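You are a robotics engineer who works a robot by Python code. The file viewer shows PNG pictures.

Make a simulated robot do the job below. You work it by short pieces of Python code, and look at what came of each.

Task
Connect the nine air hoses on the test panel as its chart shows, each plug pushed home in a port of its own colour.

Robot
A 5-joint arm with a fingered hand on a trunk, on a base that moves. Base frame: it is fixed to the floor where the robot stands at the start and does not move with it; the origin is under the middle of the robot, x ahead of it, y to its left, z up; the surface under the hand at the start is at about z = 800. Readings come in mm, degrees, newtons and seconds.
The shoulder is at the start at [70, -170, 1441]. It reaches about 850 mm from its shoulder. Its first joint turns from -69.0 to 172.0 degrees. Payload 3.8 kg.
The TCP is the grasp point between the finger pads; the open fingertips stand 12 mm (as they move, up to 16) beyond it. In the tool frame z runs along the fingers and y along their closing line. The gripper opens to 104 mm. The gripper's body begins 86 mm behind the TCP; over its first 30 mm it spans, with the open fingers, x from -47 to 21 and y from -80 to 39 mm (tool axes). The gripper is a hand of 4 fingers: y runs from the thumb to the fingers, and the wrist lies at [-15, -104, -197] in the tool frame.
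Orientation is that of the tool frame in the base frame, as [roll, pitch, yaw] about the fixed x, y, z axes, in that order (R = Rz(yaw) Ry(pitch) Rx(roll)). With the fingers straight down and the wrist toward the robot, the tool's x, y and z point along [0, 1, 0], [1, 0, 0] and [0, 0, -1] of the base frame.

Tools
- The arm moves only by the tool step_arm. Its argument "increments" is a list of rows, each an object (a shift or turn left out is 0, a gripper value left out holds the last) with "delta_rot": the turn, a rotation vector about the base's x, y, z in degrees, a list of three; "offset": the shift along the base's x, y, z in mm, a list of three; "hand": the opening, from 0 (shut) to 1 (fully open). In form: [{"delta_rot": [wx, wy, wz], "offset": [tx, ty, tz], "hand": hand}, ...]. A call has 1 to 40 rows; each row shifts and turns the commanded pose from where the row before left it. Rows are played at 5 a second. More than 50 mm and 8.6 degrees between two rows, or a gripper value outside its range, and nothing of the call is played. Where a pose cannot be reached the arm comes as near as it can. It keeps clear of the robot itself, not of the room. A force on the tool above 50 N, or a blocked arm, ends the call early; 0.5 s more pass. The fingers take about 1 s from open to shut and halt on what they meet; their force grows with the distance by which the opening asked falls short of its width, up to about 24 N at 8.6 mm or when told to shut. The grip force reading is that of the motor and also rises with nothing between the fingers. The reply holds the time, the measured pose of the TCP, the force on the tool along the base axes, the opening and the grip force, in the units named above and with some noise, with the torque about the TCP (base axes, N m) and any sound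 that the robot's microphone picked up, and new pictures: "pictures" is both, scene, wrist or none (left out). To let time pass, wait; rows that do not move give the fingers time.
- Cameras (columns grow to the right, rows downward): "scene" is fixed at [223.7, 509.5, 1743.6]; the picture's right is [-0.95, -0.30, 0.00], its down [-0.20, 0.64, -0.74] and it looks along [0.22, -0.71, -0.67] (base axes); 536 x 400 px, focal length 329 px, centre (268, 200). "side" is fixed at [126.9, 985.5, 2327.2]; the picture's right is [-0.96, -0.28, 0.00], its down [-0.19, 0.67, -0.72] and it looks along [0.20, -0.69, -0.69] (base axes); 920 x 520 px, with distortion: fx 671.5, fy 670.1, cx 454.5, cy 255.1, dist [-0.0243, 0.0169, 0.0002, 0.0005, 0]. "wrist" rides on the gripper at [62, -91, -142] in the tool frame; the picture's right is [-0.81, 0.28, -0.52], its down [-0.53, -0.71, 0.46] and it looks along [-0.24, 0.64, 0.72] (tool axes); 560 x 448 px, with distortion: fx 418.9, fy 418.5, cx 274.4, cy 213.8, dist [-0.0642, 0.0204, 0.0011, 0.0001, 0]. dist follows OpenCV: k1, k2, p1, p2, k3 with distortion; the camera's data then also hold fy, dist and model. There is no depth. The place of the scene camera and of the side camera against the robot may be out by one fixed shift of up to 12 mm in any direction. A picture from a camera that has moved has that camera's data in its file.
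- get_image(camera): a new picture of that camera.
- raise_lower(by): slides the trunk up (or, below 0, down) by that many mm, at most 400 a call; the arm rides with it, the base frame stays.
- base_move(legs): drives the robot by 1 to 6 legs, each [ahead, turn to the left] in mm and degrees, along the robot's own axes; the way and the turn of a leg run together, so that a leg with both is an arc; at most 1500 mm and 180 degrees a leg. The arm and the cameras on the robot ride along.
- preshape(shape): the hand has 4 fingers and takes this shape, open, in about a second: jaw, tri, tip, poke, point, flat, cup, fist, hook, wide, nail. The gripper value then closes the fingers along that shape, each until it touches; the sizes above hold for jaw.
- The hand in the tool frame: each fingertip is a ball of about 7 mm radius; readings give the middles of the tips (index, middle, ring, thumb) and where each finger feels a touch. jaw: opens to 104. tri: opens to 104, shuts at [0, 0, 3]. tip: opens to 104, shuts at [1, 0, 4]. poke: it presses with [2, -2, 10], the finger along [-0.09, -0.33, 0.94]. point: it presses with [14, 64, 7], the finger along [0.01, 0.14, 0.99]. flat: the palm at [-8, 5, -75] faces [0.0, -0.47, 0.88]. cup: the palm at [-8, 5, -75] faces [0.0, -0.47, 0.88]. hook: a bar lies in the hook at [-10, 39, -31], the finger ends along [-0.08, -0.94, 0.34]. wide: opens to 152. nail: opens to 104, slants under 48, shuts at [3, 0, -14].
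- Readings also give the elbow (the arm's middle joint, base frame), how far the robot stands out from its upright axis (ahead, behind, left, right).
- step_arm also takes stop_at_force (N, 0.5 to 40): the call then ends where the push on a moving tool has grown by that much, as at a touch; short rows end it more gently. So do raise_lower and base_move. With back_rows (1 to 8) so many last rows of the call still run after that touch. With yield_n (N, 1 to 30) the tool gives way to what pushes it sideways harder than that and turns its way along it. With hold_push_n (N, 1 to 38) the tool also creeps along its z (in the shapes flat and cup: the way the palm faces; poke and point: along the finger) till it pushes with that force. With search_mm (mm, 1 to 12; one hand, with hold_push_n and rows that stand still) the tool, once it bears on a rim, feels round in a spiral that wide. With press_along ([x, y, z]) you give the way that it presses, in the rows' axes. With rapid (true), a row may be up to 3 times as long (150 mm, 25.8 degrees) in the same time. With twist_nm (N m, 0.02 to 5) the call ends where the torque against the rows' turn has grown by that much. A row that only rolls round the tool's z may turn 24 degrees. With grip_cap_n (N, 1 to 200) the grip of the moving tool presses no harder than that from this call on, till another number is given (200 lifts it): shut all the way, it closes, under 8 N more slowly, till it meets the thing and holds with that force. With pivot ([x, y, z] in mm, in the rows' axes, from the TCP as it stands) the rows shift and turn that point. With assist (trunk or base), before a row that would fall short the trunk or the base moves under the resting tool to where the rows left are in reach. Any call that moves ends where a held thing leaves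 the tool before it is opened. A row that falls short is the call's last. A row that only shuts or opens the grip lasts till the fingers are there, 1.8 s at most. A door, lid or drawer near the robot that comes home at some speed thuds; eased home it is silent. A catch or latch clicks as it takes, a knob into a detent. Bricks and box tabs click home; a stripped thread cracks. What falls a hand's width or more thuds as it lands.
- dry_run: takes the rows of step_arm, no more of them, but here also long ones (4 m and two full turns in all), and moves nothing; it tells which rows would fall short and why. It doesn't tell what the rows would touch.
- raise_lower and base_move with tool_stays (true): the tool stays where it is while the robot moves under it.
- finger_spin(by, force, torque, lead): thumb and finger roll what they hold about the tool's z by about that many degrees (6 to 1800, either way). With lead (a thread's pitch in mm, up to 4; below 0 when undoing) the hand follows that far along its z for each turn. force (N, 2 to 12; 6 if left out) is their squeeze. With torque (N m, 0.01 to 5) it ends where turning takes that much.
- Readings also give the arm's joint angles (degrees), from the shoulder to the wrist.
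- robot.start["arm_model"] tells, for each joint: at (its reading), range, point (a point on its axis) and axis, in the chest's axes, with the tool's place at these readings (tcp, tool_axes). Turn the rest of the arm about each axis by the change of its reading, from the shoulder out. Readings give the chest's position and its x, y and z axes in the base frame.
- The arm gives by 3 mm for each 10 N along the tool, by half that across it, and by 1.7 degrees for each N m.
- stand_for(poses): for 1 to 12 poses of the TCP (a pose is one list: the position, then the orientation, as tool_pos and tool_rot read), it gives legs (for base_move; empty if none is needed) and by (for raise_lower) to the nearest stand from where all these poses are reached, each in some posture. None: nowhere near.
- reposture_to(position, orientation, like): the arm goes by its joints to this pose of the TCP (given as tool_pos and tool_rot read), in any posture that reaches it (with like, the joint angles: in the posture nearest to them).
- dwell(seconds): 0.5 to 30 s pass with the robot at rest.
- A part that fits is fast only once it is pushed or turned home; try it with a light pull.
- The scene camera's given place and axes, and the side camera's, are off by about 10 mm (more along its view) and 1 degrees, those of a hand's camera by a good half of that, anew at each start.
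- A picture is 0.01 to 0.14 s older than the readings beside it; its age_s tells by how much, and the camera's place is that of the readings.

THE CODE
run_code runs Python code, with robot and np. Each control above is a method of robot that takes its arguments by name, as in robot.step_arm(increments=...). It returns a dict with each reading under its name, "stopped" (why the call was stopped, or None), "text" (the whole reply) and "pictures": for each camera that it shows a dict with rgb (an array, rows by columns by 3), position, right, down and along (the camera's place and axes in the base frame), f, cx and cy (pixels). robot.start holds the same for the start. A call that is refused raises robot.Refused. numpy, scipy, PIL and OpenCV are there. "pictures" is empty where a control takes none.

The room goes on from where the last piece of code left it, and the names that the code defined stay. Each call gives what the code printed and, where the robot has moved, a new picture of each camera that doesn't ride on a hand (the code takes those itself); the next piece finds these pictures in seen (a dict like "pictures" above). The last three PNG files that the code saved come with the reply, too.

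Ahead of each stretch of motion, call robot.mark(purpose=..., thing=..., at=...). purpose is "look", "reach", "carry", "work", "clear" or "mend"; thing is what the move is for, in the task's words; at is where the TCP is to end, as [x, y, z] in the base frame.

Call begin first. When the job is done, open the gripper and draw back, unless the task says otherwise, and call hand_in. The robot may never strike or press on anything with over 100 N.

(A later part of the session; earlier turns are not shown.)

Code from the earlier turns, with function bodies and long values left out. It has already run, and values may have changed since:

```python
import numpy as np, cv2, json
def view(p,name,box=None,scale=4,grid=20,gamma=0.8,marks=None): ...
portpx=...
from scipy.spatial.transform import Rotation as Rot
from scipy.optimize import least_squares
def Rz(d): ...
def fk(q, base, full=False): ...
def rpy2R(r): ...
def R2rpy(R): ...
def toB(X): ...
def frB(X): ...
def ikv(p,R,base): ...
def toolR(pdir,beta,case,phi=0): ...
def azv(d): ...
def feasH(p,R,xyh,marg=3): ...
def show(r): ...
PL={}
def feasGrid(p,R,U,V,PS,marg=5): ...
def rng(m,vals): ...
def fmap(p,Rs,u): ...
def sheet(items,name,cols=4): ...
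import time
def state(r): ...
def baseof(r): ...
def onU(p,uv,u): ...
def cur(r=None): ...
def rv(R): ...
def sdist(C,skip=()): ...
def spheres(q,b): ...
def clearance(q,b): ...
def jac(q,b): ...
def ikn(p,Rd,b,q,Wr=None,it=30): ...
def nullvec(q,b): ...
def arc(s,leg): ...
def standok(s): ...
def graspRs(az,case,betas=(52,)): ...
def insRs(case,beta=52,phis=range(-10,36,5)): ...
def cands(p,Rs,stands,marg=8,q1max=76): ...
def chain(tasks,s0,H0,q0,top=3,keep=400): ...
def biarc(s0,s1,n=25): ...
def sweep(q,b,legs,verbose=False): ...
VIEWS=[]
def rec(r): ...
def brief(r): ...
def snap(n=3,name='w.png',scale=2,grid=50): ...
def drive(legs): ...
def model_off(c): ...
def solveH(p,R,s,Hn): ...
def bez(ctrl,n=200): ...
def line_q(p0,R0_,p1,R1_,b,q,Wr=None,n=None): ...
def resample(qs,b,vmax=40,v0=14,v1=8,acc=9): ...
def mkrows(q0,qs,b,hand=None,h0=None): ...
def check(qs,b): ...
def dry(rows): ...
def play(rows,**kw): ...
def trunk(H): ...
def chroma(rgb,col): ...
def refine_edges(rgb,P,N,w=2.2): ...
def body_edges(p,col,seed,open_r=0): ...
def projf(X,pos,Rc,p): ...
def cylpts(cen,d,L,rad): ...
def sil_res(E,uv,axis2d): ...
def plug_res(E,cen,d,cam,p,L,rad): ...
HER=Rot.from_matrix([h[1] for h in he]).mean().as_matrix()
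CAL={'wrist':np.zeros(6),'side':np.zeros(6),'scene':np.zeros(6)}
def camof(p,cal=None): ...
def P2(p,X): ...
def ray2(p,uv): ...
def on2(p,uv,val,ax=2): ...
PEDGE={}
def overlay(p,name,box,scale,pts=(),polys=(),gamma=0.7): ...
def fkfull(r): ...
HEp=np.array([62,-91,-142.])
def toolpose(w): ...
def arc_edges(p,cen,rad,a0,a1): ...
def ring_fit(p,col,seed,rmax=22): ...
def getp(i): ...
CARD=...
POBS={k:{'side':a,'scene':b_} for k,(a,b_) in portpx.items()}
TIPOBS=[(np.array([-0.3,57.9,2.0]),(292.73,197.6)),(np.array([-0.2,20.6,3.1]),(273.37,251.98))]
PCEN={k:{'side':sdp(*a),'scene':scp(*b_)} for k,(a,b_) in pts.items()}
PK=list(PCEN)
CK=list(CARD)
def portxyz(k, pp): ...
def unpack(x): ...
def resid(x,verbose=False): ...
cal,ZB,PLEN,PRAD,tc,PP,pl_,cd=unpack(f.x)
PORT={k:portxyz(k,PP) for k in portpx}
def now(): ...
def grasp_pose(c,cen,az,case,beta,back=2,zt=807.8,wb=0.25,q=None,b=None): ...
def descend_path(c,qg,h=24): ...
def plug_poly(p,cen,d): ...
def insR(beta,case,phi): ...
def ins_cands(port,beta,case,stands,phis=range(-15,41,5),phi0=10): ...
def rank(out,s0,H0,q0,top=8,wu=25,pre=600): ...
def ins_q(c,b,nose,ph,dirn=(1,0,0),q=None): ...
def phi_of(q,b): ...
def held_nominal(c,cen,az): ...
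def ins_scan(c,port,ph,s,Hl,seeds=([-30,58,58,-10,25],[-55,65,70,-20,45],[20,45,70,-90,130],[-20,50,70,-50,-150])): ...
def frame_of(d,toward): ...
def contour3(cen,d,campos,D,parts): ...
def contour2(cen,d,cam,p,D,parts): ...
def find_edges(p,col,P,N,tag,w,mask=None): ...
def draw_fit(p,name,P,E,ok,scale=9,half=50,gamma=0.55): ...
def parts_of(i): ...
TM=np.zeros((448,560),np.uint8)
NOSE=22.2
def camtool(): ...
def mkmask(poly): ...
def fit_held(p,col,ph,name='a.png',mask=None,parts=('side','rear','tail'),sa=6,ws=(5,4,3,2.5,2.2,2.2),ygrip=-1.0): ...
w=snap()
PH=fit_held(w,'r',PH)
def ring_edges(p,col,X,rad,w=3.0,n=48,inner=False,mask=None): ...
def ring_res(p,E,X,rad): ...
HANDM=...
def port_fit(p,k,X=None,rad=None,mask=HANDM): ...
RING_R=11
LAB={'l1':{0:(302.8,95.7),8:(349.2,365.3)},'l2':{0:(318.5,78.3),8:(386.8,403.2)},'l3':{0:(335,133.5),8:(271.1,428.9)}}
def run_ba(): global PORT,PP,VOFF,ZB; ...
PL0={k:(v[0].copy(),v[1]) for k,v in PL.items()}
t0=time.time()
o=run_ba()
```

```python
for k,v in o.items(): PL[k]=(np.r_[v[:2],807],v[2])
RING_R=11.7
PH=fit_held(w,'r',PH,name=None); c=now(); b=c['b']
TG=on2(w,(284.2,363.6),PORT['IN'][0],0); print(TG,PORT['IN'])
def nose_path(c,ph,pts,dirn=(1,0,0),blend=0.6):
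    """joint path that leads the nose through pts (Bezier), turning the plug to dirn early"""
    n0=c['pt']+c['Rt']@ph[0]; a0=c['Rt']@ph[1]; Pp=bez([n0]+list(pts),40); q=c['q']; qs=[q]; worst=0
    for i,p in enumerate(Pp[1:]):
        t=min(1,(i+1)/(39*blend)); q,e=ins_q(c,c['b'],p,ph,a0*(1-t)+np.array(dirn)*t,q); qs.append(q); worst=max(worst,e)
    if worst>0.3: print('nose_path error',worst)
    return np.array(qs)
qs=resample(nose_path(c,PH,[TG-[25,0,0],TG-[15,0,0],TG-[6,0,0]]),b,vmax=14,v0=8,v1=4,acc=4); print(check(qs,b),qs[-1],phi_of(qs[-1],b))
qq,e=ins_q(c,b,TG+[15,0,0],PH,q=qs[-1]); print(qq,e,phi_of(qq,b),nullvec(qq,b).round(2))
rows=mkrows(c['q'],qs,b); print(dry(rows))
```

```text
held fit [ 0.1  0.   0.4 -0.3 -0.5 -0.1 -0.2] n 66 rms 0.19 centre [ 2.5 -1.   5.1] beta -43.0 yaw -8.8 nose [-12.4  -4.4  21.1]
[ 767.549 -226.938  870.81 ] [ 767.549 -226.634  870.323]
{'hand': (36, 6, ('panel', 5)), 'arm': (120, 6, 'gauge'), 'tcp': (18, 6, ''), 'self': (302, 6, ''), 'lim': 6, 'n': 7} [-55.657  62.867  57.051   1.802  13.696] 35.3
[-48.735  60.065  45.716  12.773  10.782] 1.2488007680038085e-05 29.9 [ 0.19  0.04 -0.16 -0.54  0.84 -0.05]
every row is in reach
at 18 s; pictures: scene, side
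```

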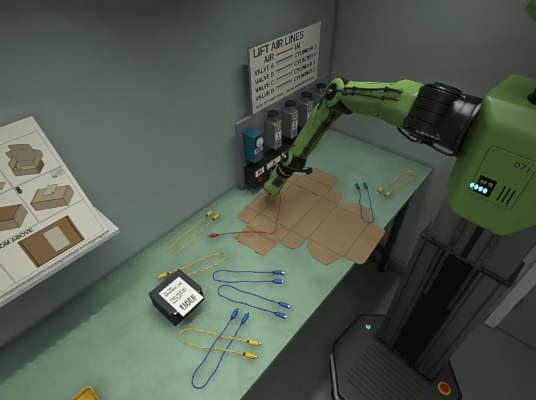

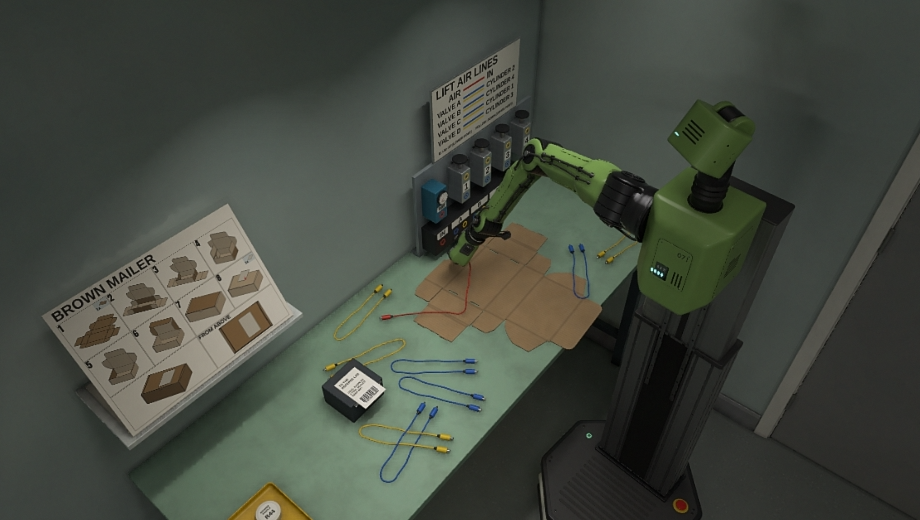

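```python
r=play(rows); print(r['fingertips'],r['ft_torque']); w=snap(); c=now()
PH=fit_held(w,'r',PH)
print('nose',c['pt']+c['Rt']@PH[0]-TG,c['Rt']@PH[1],'port px',P2(w,TG))
for k in('IN','Ab','Ay'):
    o=port_fit(w,k); print(k,(o[0]-PORT[k],o[1:4]) if o else None)
```

```text
t 19.8 stopped: None | p [ 735.5 -223.5  875.2] q [-54.7  62.1  56.9   1.2  12.5] b [  -9.1 -199.2   84.7 1409.9] | F [-0.3  0.1 -0.4] w 6.8 g 11.2 | fk err [-0.4 -0.6 -0.5] [ 0.  -0.  -0.1]
    {'touch': [[1.9, 5.4, 5.0], None, None, [0.8, -8.1, 4.2]], "joints allow a turn about the tool's z of": [0.0, 0.0]}
[[0.4, 8.7, 2.7], [-8.2, -2.1, -58.2], [-24.5, -4.3, -65.7], [1.4, -14.2, 3.0]] [-0.01, -0.03, 0.02]
held fit [ 1.2  0.1  0.1  3.6 -0.3  0.  -0.3] n 66 rms 0.22 centre [ 1.8 -1.1  6.1] beta -43.3 yaw -5.2 nose [-13.4  -3.1  22.2]
nose [-3.829  1.448 -2.071] [ 0.998  0.054 -0.021] port px [263.384 327.966]
IN (array([ 0.   , -0.827, -0.525]), (np.float64(11.829017813682569), 16, np.float64(0.06865177912832662)))
Ab (array([ 0.   , -0.766, -0.541]), (np.float64(11.565892465305009), 48, np.float64(0.07976023032293647)))
Ay None
at 20 s; pictures: scene, side, w.png, a.png
```

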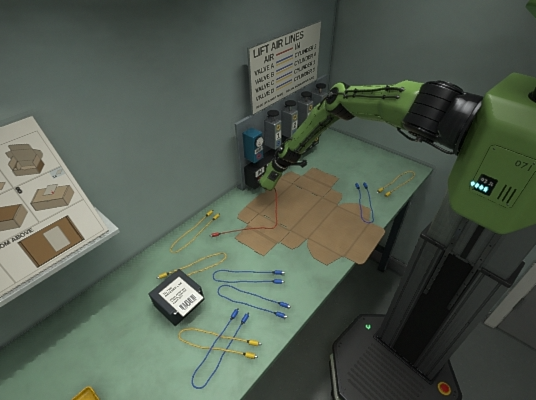

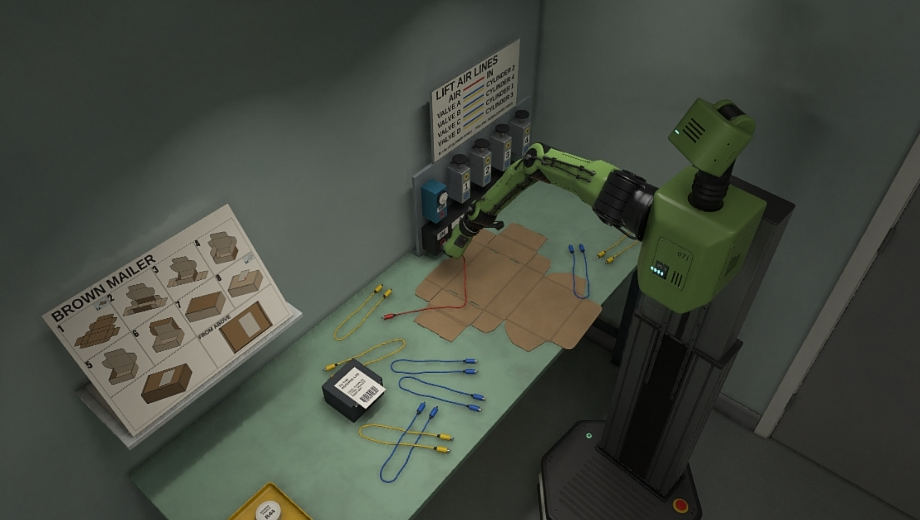

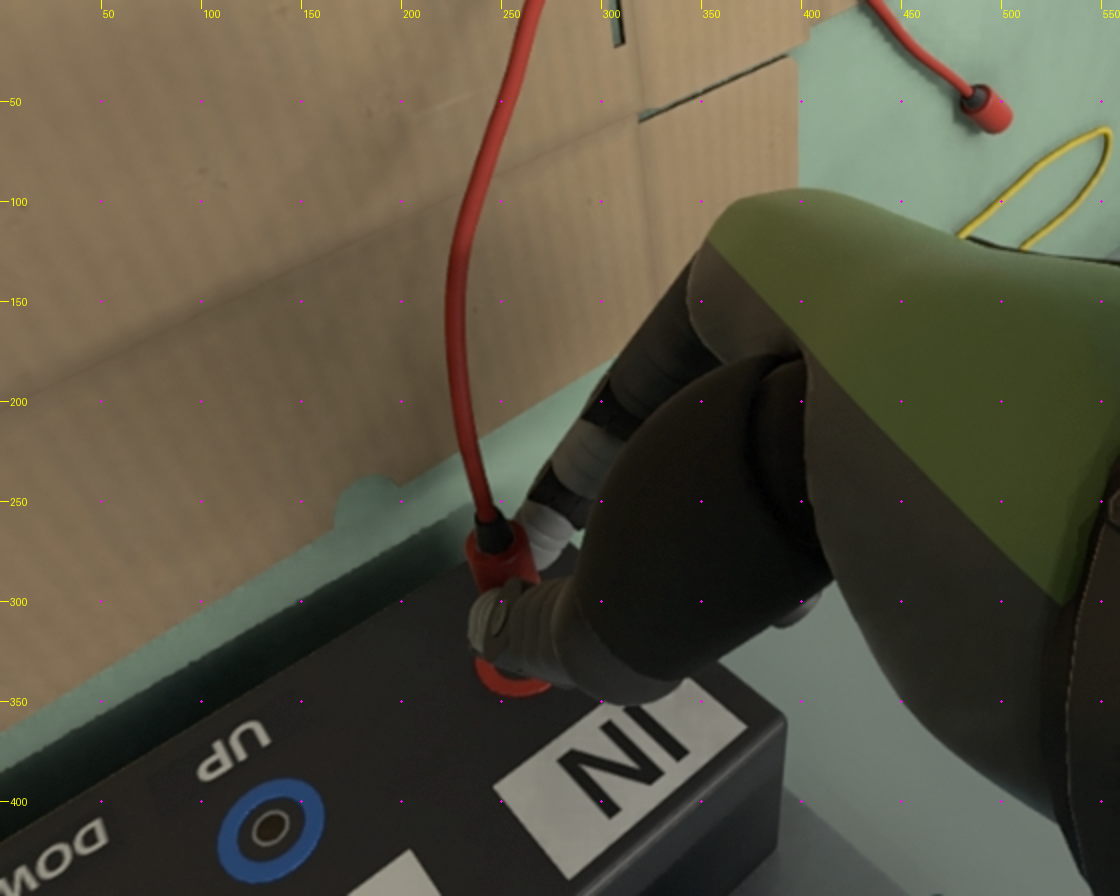

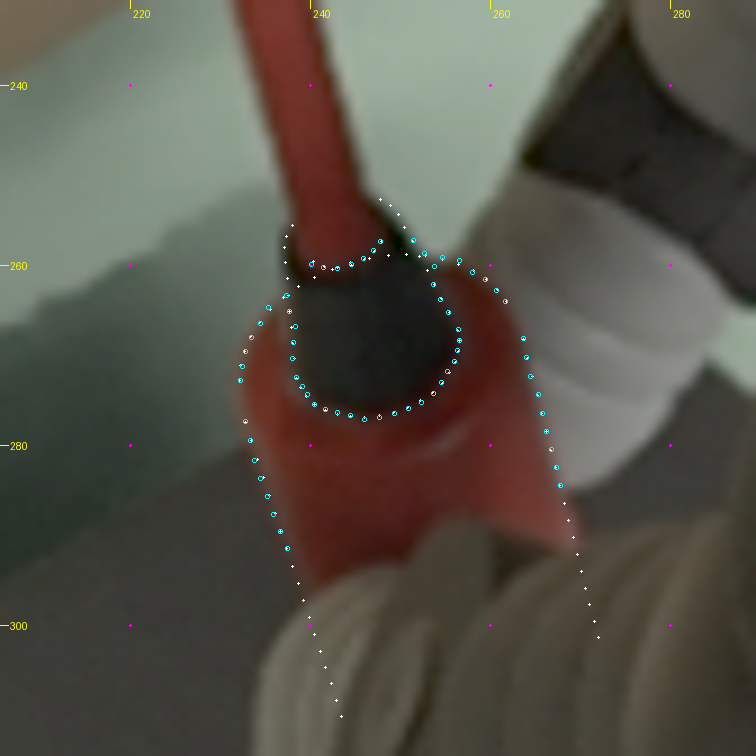

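```python
TG=PORT['IN']+[0,-0.8,-0.55]
def push_rows(c,ph,TG,d0,d1,step=1.5,dirn=(1,0,0),align=2):
    n0=c['pt']+c['Rt']@ph[0]; a0=c['Rt']@ph[1]; q=c['q']; qs=[]
    for i in range(align):
        t=(i+1)/align; q,e=ins_q(c,c['b'],n0*(1-t)+t*(TG+[d0,0,0]),ph,a0*(1-t)+np.array(dirn)*t,q); qs.append(q)
    for d in np.arange(d0+step,d1+1e-6,step):
        q,e=ins_q(c,c['b'],TG+[d,0,0],ph,dirn,q); qs.append(q)
        if e>0.3: print('push err',d,e)
    return mkrows(c['q'],qs,c['b']),np.array(qs)
rows,qs=push_rows(c,PH,TG,-3,12); print(dry(rows),len(rows))
robot.mark(purpose='work',thing='red plug pushed home in port IN',at=list(frB(TG-[15,0,0])))
r=play(rows,stop_at_force=9); print(r['fingertips'],r['ft_torque'],r['text'][-300:]); w=snap(); c=now()
PH2=fit_held(w,'r',PH)
print('nose',c['pt']+c['Rt']@PH2[0]-TG,c['Rt']@PH2[1])
for k in('IN','Ab','Ay'):
    o=port_fit(w,k); print(k,(o[0]-PORT[k],o[1:4]) if o else None)
```

```text
every row is in reach 12
t 23.6 stopped: stopped in row 12: the force on the tool changed by as much as was asked; the commanded pose now lies on the row's line, as far along as the tool got | p [ 749.  -221.1  875.4] q [-50.9  60.7  52.3   3.3  13.5] b [  -8.4 -198.3   84.7 1409. ] | F [-4.3  0.1  1.3] w 5.1 g 24.1 | fk err [-0.3  0.5  1.1] [-0.  -0.  -0.1]
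    {'touch': [[2.9, 5.3, 4.7], None, None, [1.9, -7.2, 3.4]], "joints allow a turn about the tool's z of": [0.0, 0.0], 'stopped in row 12': "the force on the tool changed by as much as was asked; the commanded pose now lies on the row's line, as far along as the tool got"}
[[1.6, 7.4, 4.6], [-8.2, -2.1, -58.2], [-24.5, -4.3, -65.7], [1.3, -10.9, 2.0]] [-0.01, 0.02, -0.04] 72.0, 309.0, 773.0]
chest position: [-86.8, -178.5, 1409.0]
chest axes: [[0.4813, 0.8766, 0.0002], [-0.8766, 0.4813, -0.0008], [-0.0008, 0.0002, 1.0]]
stopped in row 12: the force on the tool changed by as much as was asked; the commanded pose now lies on the row's line, as far along as the tool got
held fit [-2.5  0.1  1.8 -2.7 -2.   0.1 -0.4] n 72 rms 0.24 centre [ 4.8 -0.8  5.5] beta -45.3 yaw -7.9 nose [-10.8  -3.8  21. ]
nose [ 4.191 -0.671  0.092] [ 0.999 -0.022  0.049]
IN None
Ab (array([ 0.  , -1.19,  0.16]), (np.float64(11.634835690375594), 48, np.float64(0.08299206680526032)))
Ay None
at 24 s; pictures: scene, side, w.png, a.png
```

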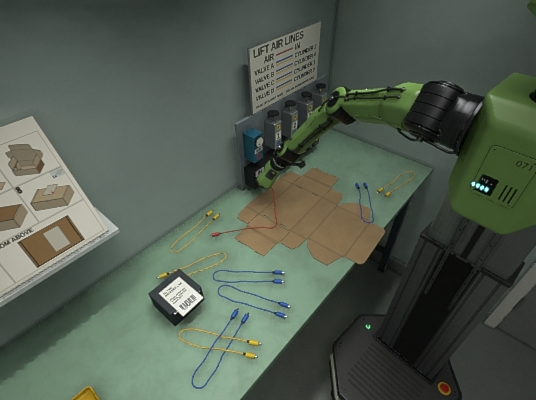

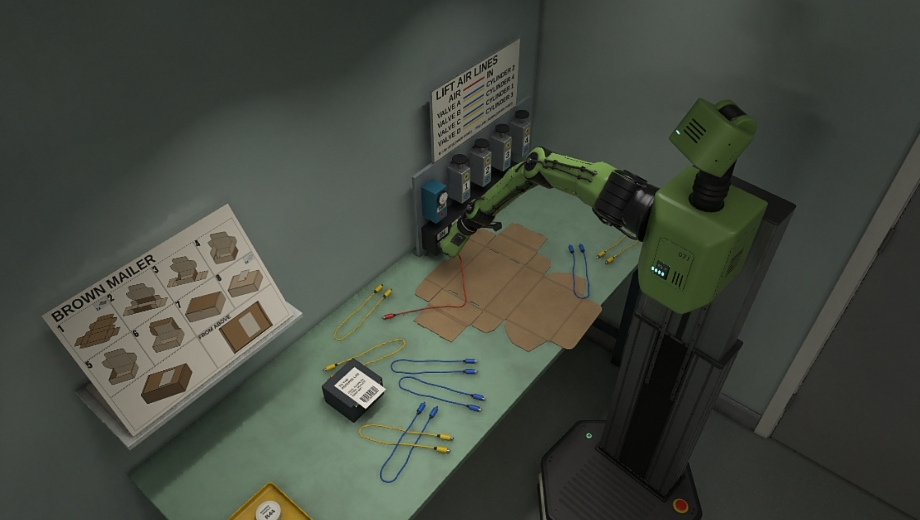

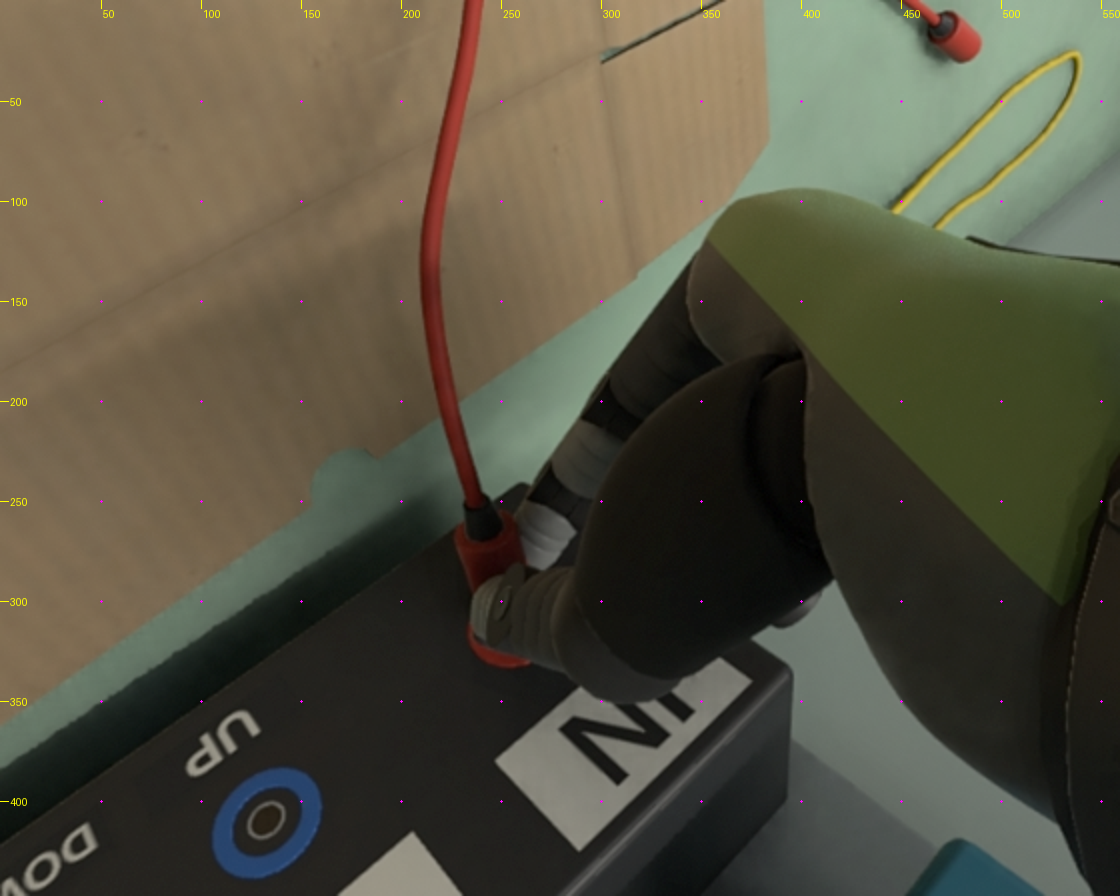

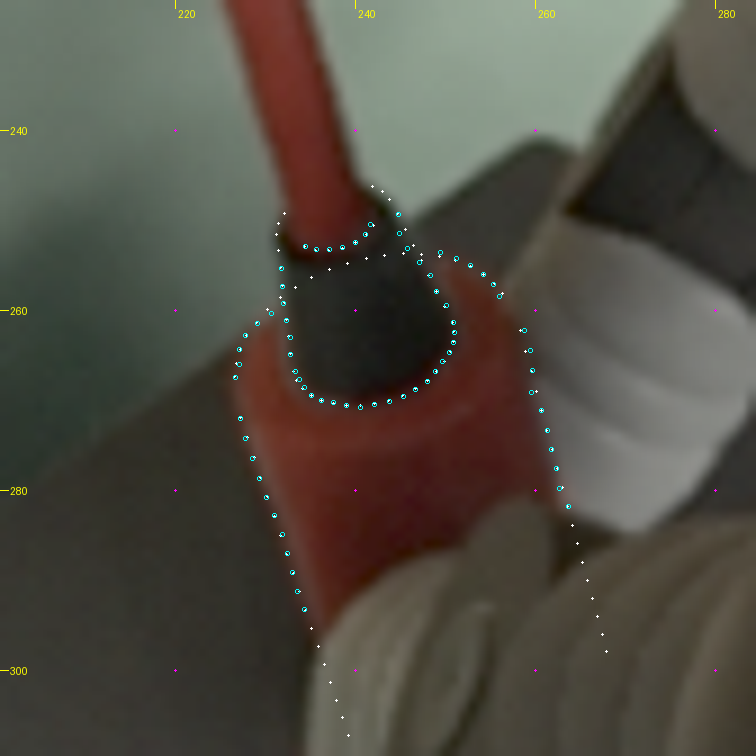

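```python
PH=PH2; n0=c['pt']+c['Rt']@PH[0]; a0=c['Rt']@PH[1]
q=c['q']; qs=[]
for d in np.arange(1,9.1,1):
    q,e=ins_q(c,c['b'],n0+[d,0,0],PH,a0,q); qs.append(q)
rows=mkrows(c['q'],qs,c['b']); print(dry(rows))
r=play(rows,stop_at_force=12); print(r['fingertips'],r['ft_torque']); w=snap(); c=now()
PH2=fit_held(w,'r',PH)
print('nose',c['pt']+c['Rt']@PH2[0]-TG,c['Rt']@PH2[1])
for k in('Ab',):
    o=port_fit(w,k); print(k,(o[0]-PORT[k],o[1:4]) if o else None)
```

```text
every row is in reach
t 26.1 stopped: stopped in row 9: the force on the tool changed by as much as was asked; the commanded pose now lies on the row's line, as far along as the tool got | p [ 753.4 -220.7  874.1] q [-49.1  60.   49.4   6.2  13.1] b [ -10.4 -198.4   84.7 1409. ] | F [-6.2 -0.4  7.5] w 5.4 g 24.5 | fk err [1.3 0.6 0.4] [-0.  -0.1 -0. ]
    {'touch': [[2.9, 3.3, 5.1], None, None, [4.0, -8.5, 3.8]], "joints allow a turn about the tool's z of": [0.0, 0.0], 'stopped in row 9': "the force on the tool changed by as much as was asked; the commanded pose now lies on the row's line, as far along as the tool got"}
[[1.6, 7.4, 4.6], [-8.2, -2.1, -58.2], [-24.5, -4.3, -65.7], [1.6, -11.6, 1.7]] [-0.08, -0.03, -0.05]
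held fit [ 0.1  0.   0.8 -0.7 -0.9  0.1 -0.3] n 71 rms 0.27 centre [ 5.4 -0.7  6.2] beta -46.2 yaw -8.6 nose [-10.5  -4.1  21.3]
nose [8.363 0.182 0.694] [ 0.997 -0.029  0.065]
Ab (array([ 0.   , -0.579,  1.462]), (np.float64(11.632690050336482), 48, np.float64(0.07928927739522328)))
at 26 s; pictures: scene, side, w.png, a.png
```

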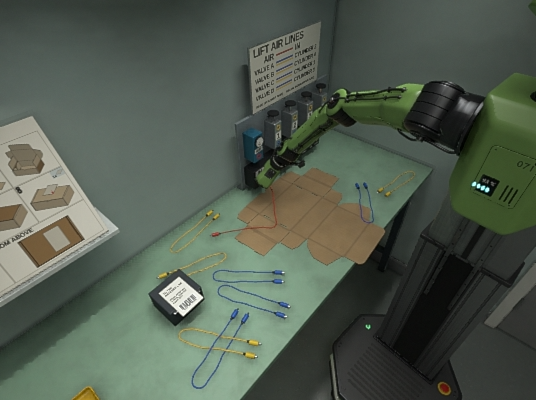

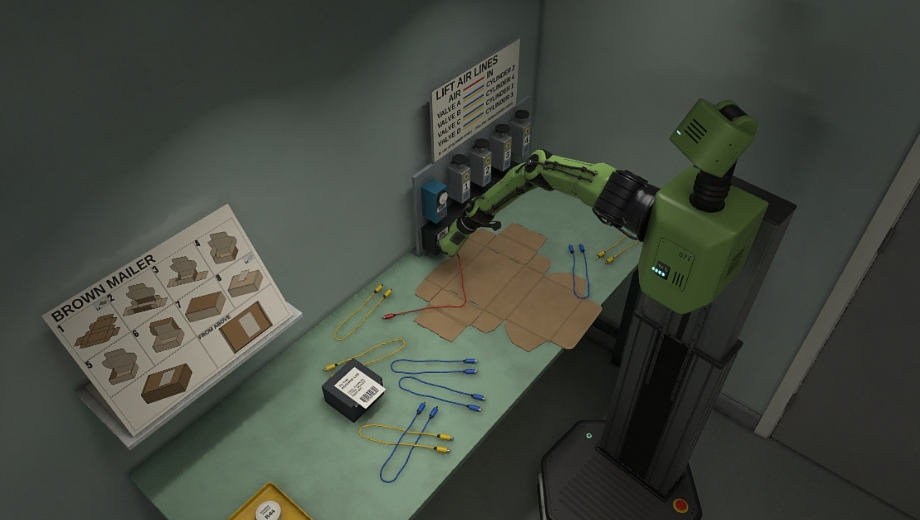

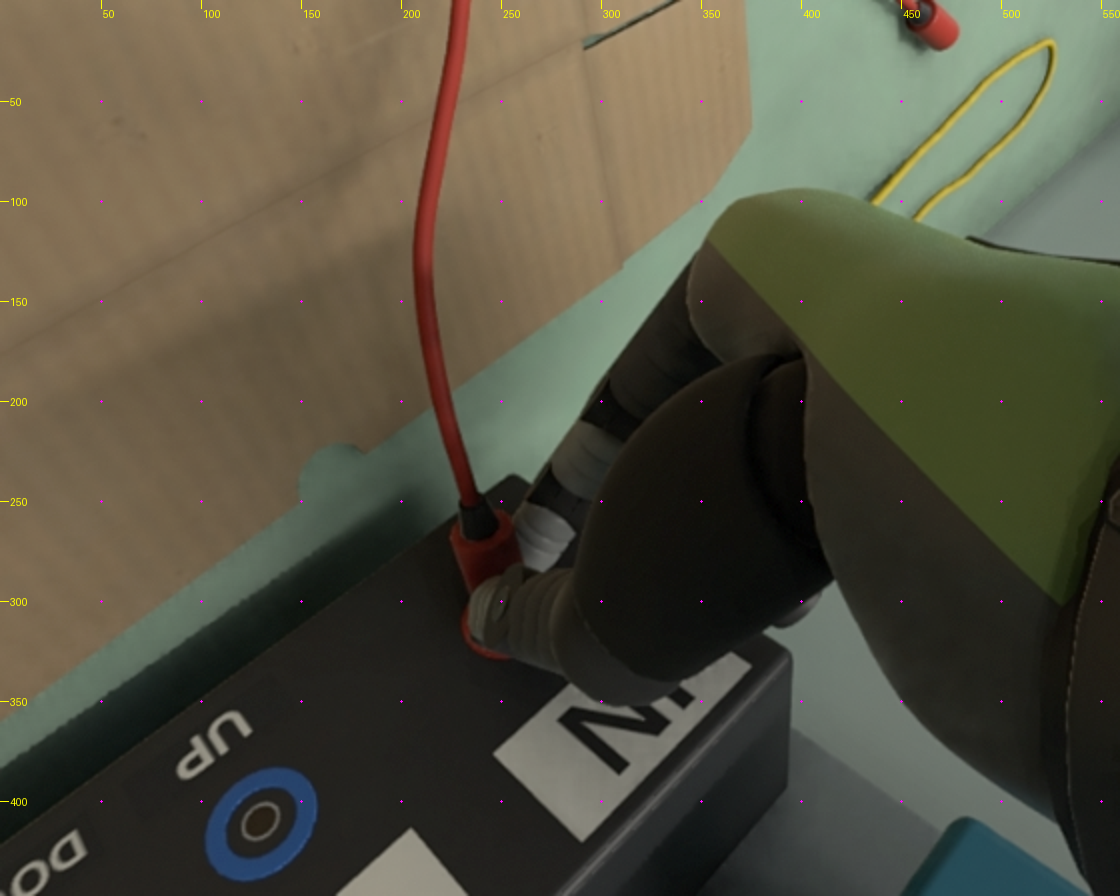

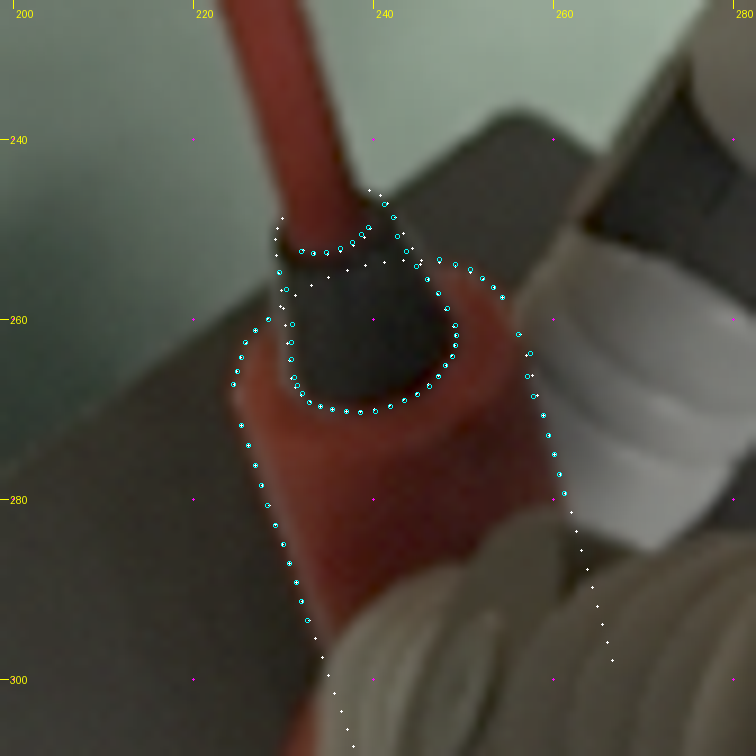

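```python
r=play([{'hand':0.24},{},{}]); print(r['fingertips'],r['ft_torque']); w=snap(); c=now()
PH3=fit_held(w,'r',PH2,mask=TM>0)
print('nose',c['pt']+c['Rt']@PH3[0]-TG,c['Rt']@PH3[1])
o=port_fit(w,'Ab'); print((o[0]-PORT['Ab'],o[1:4]))
view(w,'b.png',(200,230,310,370),8,grid=20,gamma=0.5)
```

```text
t 28.1 stopped: None | p [ 754.  -221.7  874.2] q [-49.   60.   49.3   6.3  13.1] b [  -7.7 -198.9   84.7 1409.3] | F [-1.5 -1.5  0.2] w 24.3 g 0.1 | fk err [-1.  -0.4  0.1] [-0.   0.1 -0.1]
    {'mean force': [-2.17, 0.8, 2.52], 'touch': [None, None, None, [-5.2, -22.2, 11.2]], "joints allow a turn about the tool's z of": [0.0, 0.0]}
[[0.2, 20.2, 4.3], [-8.1, -3.0, -48.0], [-25.1, -6.7, -55.9], [0.9, -21.2, 3.2]] [-0.02, -0.02, -0.01]
held fit [ 0.1  0.  -0.8 -0.3 -0.9  0.3 -0.4] n 75 rms 0.2 centre [ 4.7 -0.7  5.7] beta -47.1 yaw -9.0 nose [-11.3  -4.2  20.6]
nose [ 7.813  0.803 -0.508] [ 0.996 -0.029  0.08 ]
(array([ 0.   , -0.6  , -0.923]), (np.float64(11.76659297046932), 48, np.float64(0.07619549010371728)))
at 28 s; pictures: scene, side, w.png, a.png, b.png
```

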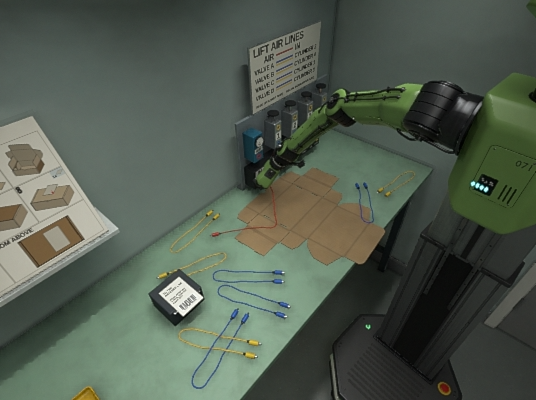

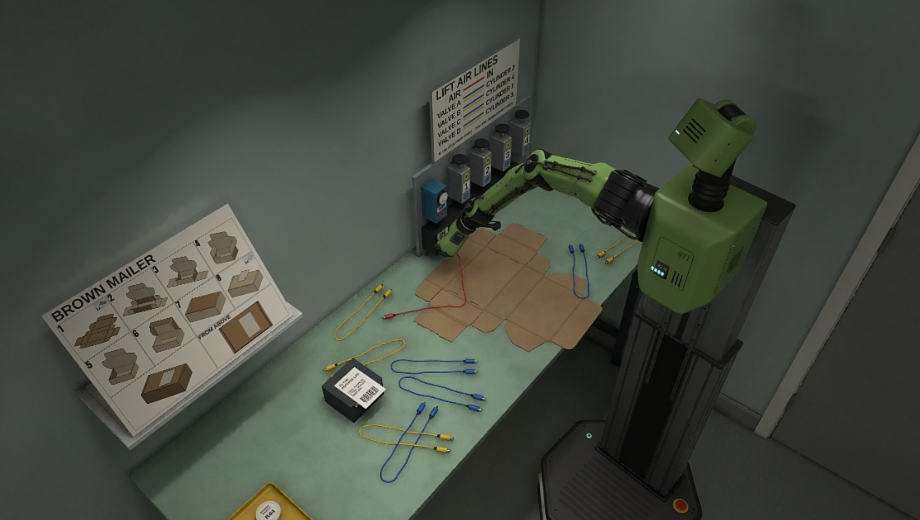

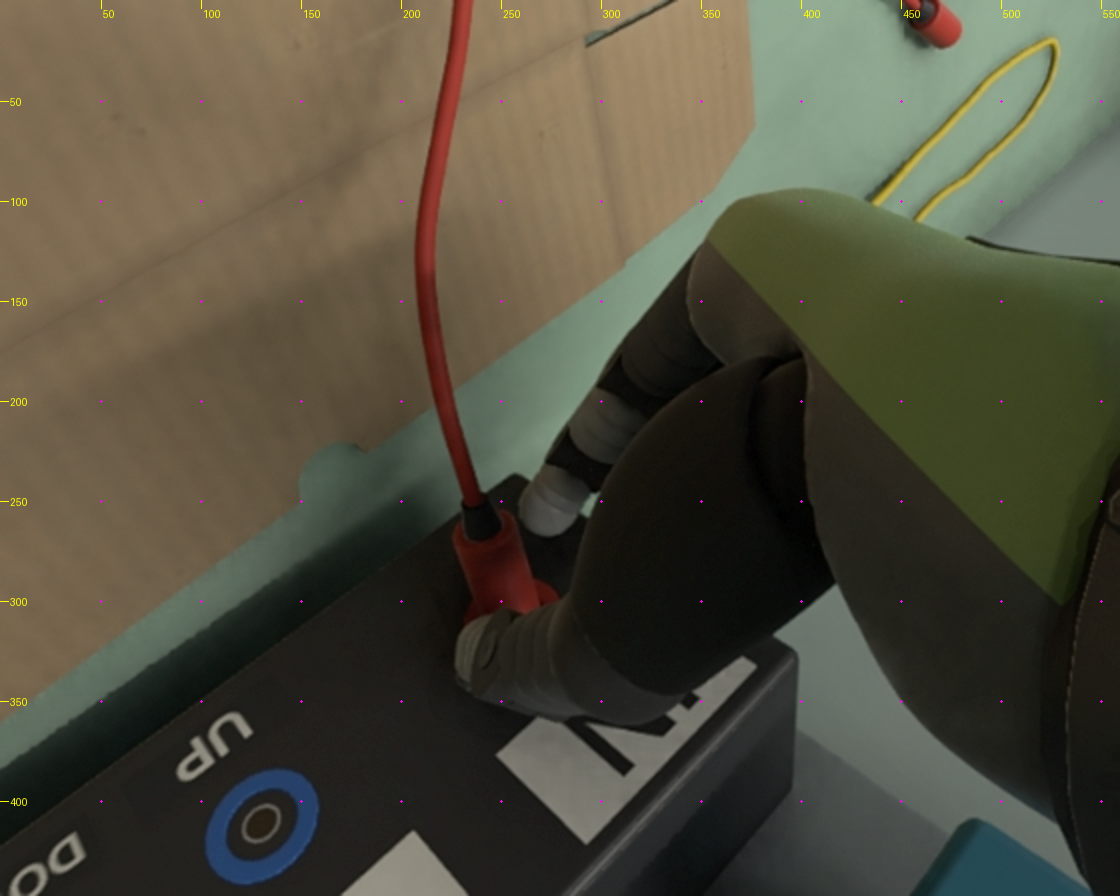

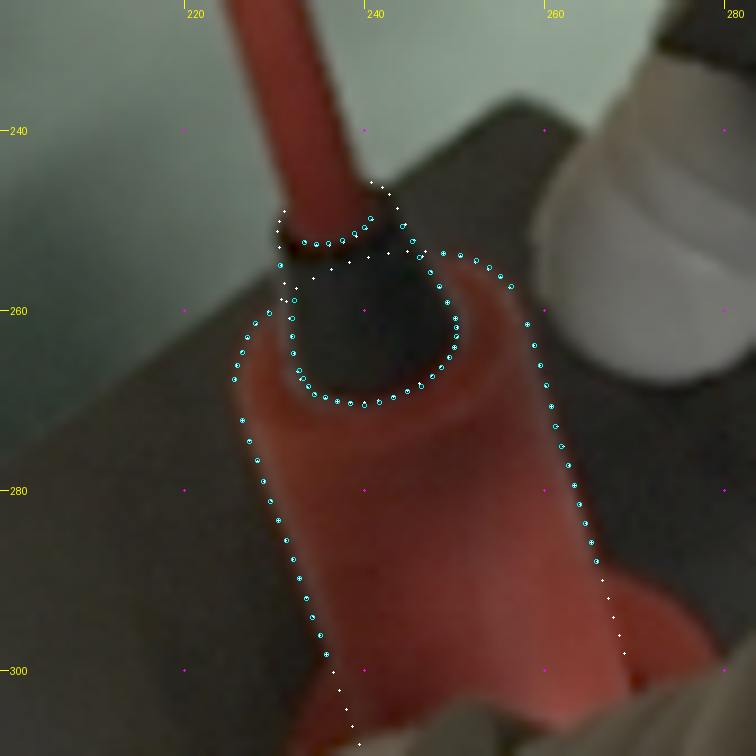

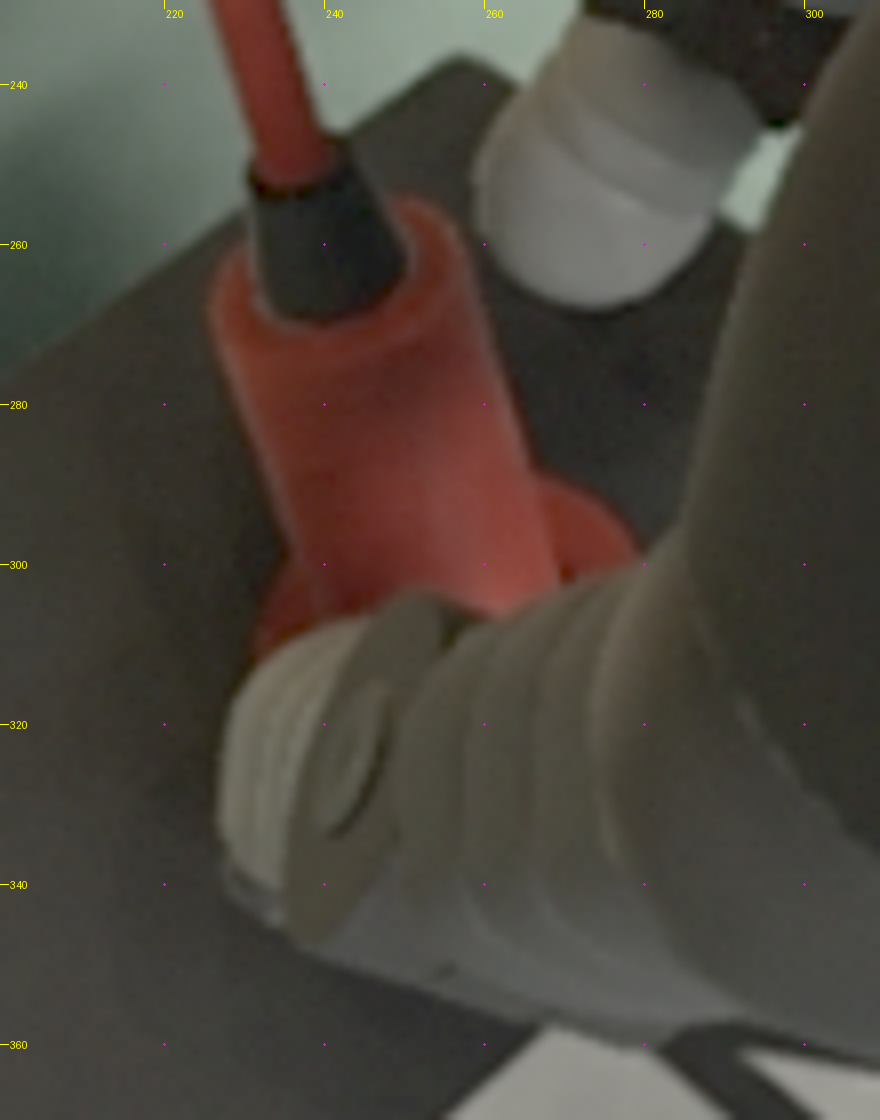

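```python
print('face by thumb',c['pt']+c['Rt']@[-5.2,-22.2,11.2])
VREF=w
TIPG=np.array([1.0,-1.0,3.7])
def ph_nom(beta,case,back=5):
    d=np.array([np.sin(np.radians(beta))*(1 if case==1 else -1),0,np.cos(np.radians(beta))]); return (TIPG+(NOSE+back)*d,d)
cen=c['pt']+c['Rt']@(PH3[0]-(NOSE+5)*PH3[1]); print(cen)
phn=ph_nom(45,2); N1=cen+[NOSE+5,0,0]
qs=resample(nose_path(c,phn,[N1],blend=1),c['b'],vmax=5,v0=4,v1=2,acc=2); print(len(qs),qs[-1],fk(qs[-1],c['b'])[0]-fk(c['q'],c['b'])[0])
rows=mkrows(c['q'],qs,c['b'])+[{'hand':0.0},{},{}]; print(dry(rows))
r=play(rows,grip_cap_n=18); print(r['fingertips'],r['ft_torque']); w=snap(name=None); c=now()
PH=fit_held(w,'r',(c['Rt'].T@(N1-c['pt']),c['Rt'].T@np.array([1,0,0.04])))
print('nose',c['pt']+c['Rt']@PH[0]-TG,c['Rt']@PH[1]); o=port_fit(w,'Ab'); print((o[0]-PORT['Ab'],o[1:4]))
```

```text
face by thumb [ 766.049 -241.886  880.645]
[ 748.259 -225.854  867.098]
10 [-49.27   59.707  53.665  -2.633  15.877] [-6.041 -1.553 -4.071]
every row is in reach
t 32.2 stopped: None | p [ 749.4 -224.3  870.5] q [-49.5  59.8  53.4  -2.   15.8] b [  -8.2 -199.4   84.7 1408.6] | F [ 0.5 -0.4  1.1] w 7.7 g 18.3 | fk err [0.3 0.4 0.5] [ 0.1 -0.1 -0. ]
    {'mean force': [0.58, -0.37, 0.48], 'touch': [[0.8, 4.2, 4.0], None, None, [0.0, -10.4, 3.2]], "joints allow a turn about the tool's z of": [0.0, 0.0]}
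[[1.3, 8.5, 4.0], [-8.1, -3.1, -55.9], [-24.6, -5.8, -63.9], [-0.7, -13.8, 3.0]] [-0.04, -0.01, 0.0]
held fit [ 1.2 -1.4  0.  -1.6  0.1  0.2 -0.3] n 62 rms 0.26 centre [-1.4 -1.2  6.9] beta -46.6 yaw -3.2 nose [-17.5  -2.4  22.1]
nose [ 9.08  -0.134 -1.625] [ 0.998 -0.025  0.053]
(array([ 0.   , -0.721, -0.936]), (np.float64(11.693227377414257), 41, np.float64(0.07556063473953474)))
at 32 s; pictures: scene, side, a.png
```

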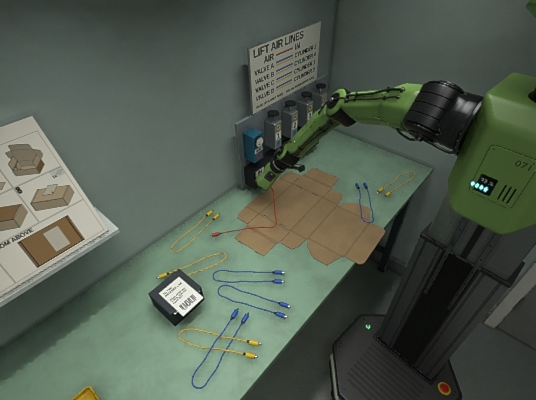

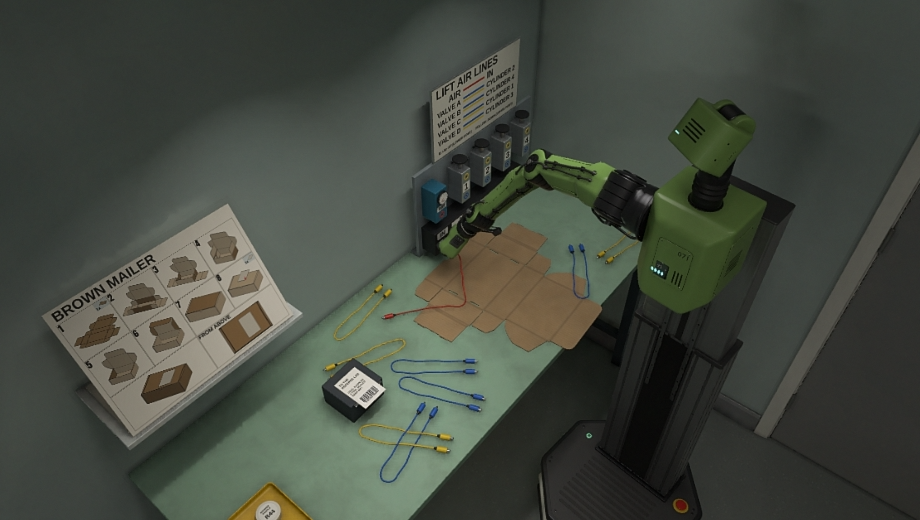

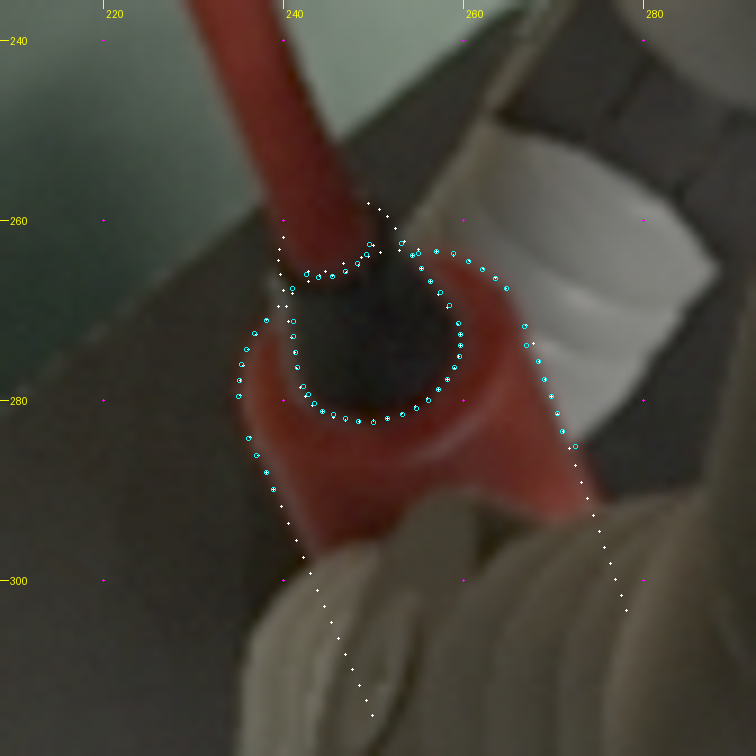

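```python
def axial_rows(c,ph,ds):
    n0=c['pt']+c['Rt']@ph[0]; a0=c['Rt']@ph[1]; q=c['q']; qs=[]
    for d in ds:
        q,e=ins_q(c,c['b'],n0+[d,0,0],ph,a0,q); qs.append(q)
    return mkrows(c['q'],qs,c['b'])
def gauge(w,col,ph,refs,name='a.png',mask=None):
    c=now(); ph=fit_held(w,col,ph,name=name,mask=mask); offs=[]
    for k in refs:
        o=port_fit(w,k)
        if o and o[2]>14 and o[3]<0.25: offs.append(o[0]-PORT[k])
    off=np.mean(offs,0) if offs else np.zeros(3)
    return c,ph,off,len(offs)
rows=axial_rows(c,PH,np.arange(1,9.1,1)); print(dry(rows))
r=play(rows,stop_at_force=16); print(r['fingertips'],r['ft_torque']); w=snap(name=None)
c,PH,off,n=gauge(w,'r',PH,['Ab']); print('nose',c['pt']+c['Rt']@PH[0]-PORT['IN']-off,c['Rt']@PH[1],off)
```

```text
every row is in reach
t 34.4 stopped: None | p [ 753.2 -223.8  870. ] q [-47.3  58.9  50.2   0.8  15. ] b [ -10.9 -199.9   84.7 1408.7] | F [-11.4   0.2   2.1] w 9.0 g 17.8 | fk err [1.5 0.9 1.8] [ 0.1 -0.   0.1]
    {'touch': [[0.7, 3.5, 2.5], None, None, [1.1, -10.0, 3.1]], "joints allow a turn about the tool's z of": [0.0, 0.0], 'heard': 'snap'}
[[1.4, 8.1, 3.1], [-8.0, -2.5, -59.6], [-25.3, -4.6, -65.4], [0.8, -14.8, 3.4]] [-0.04, 0.0, -0.05]
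held fit [-1.4 -0.1  0.5 -2.8 -1.8  0.3 -0.3] n 61 rms 0.28 centre [-0.1 -1.2  6.3] beta -48.4 yaw -6.0 nose [-16.6  -3.6  20.9]
nose [10.536 -0.598 -0.937] [ 0.993 -0.058  0.105] [ 0.     0.101 -1.062]
at 34 s; pictures: scene, side, a.png
```

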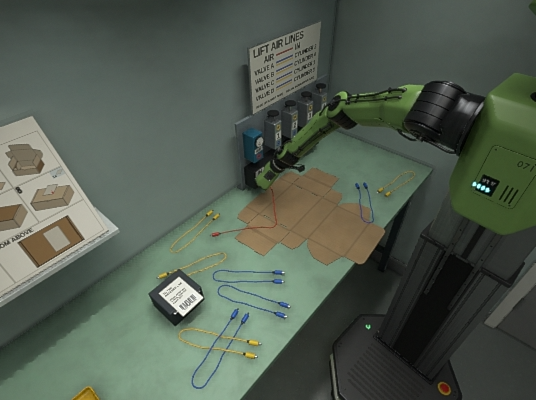

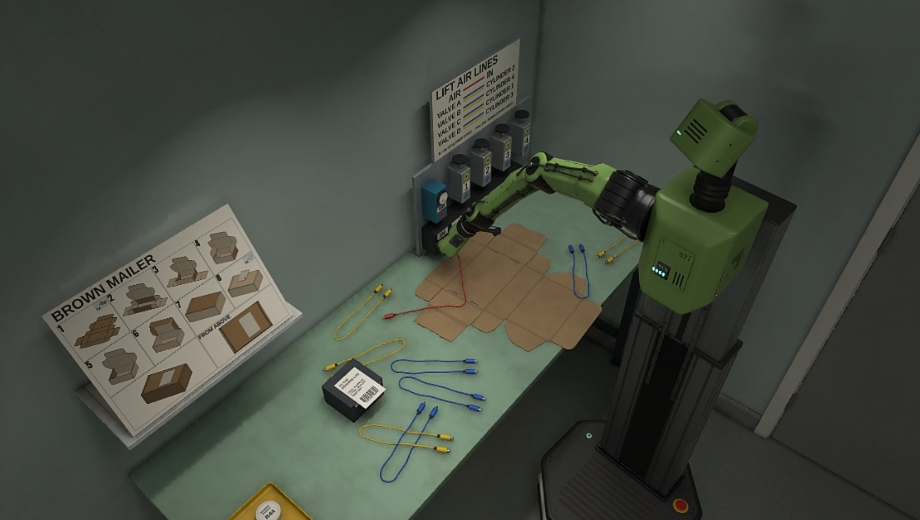

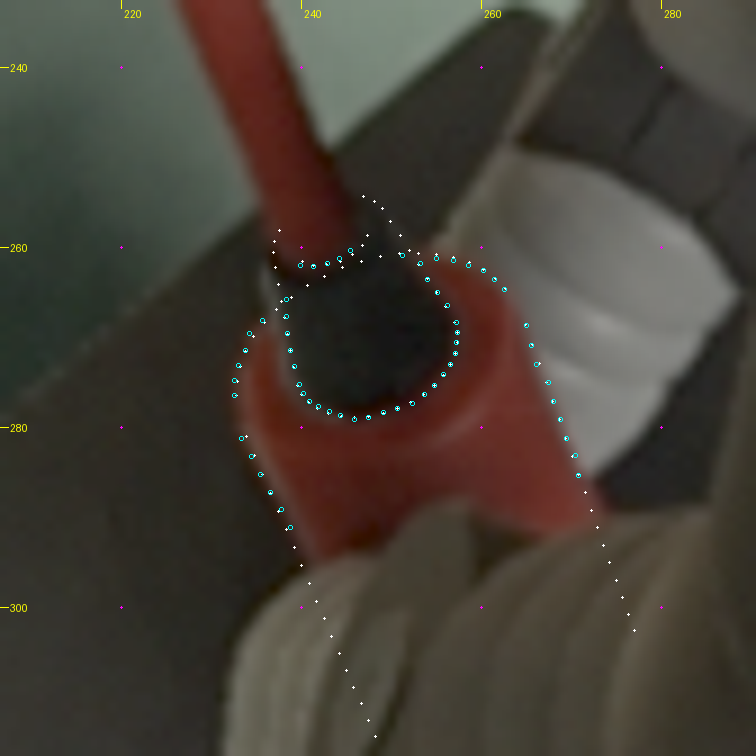

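```python
robot.mark(purpose='work',thing='light pull on the red plug in port IN',at=list(frB(c['pt'])))
rows=axial_rows(c,PH,[-3,-6,-8,-9.5])+[{},{}]; print(dry(rows))
r=play(rows); print(r['fingertips'],r['ft_torque']); w=snap(name='w.png')
c,PH,off,n=gauge(w,'r',PH,['Ab']); print('nose',c['pt']+c['Rt']@PH[0]-PORT['IN']-off,c['Rt']@PH[1],off)
```

```text
every row is in reach
t 35.7 stopped: None | p [ 750.1 -224.9  870.4] q [-49.3  59.7  53.4  -2.5  16. ] b [  -7.6 -199.5   84.7 1408.8] | F [ 3.4 -1.   1. ] w 7.7 g 18.1 | fk err [0.  0.3 0.4] [-0.  -0.   0.1]
    {'mean force': [2.65, -2.33, 2.46], 'touch': [[1.4, 5.4, 2.1], None, None, [-1.5, -8.7, 3.3]], "joints allow a turn about the tool's z of": [0.0, 0.0]}
[[0.8, 9.1, 3.9], [-8.0, -2.5, -59.6], [-25.3, -4.6, -65.4], [-1.5, -15.4, 2.6]] [-0.04, -0.04, 0.0]
held fit [ 1.7  0.2 -1.5  3.4  0.6  0.2 -0.4] n 62 rms 0.27 centre [-2.4 -1.2  6.3] beta -47.8 yaw -2.6 nose [-18.8  -2.2  21.2]
nose [ 9.856 -0.615 -0.73 ] [ 0.998 -0.015  0.069] [ 0.     0.683 -1.021]
at 36 s; pictures: scene, side, w.png, a.png
```

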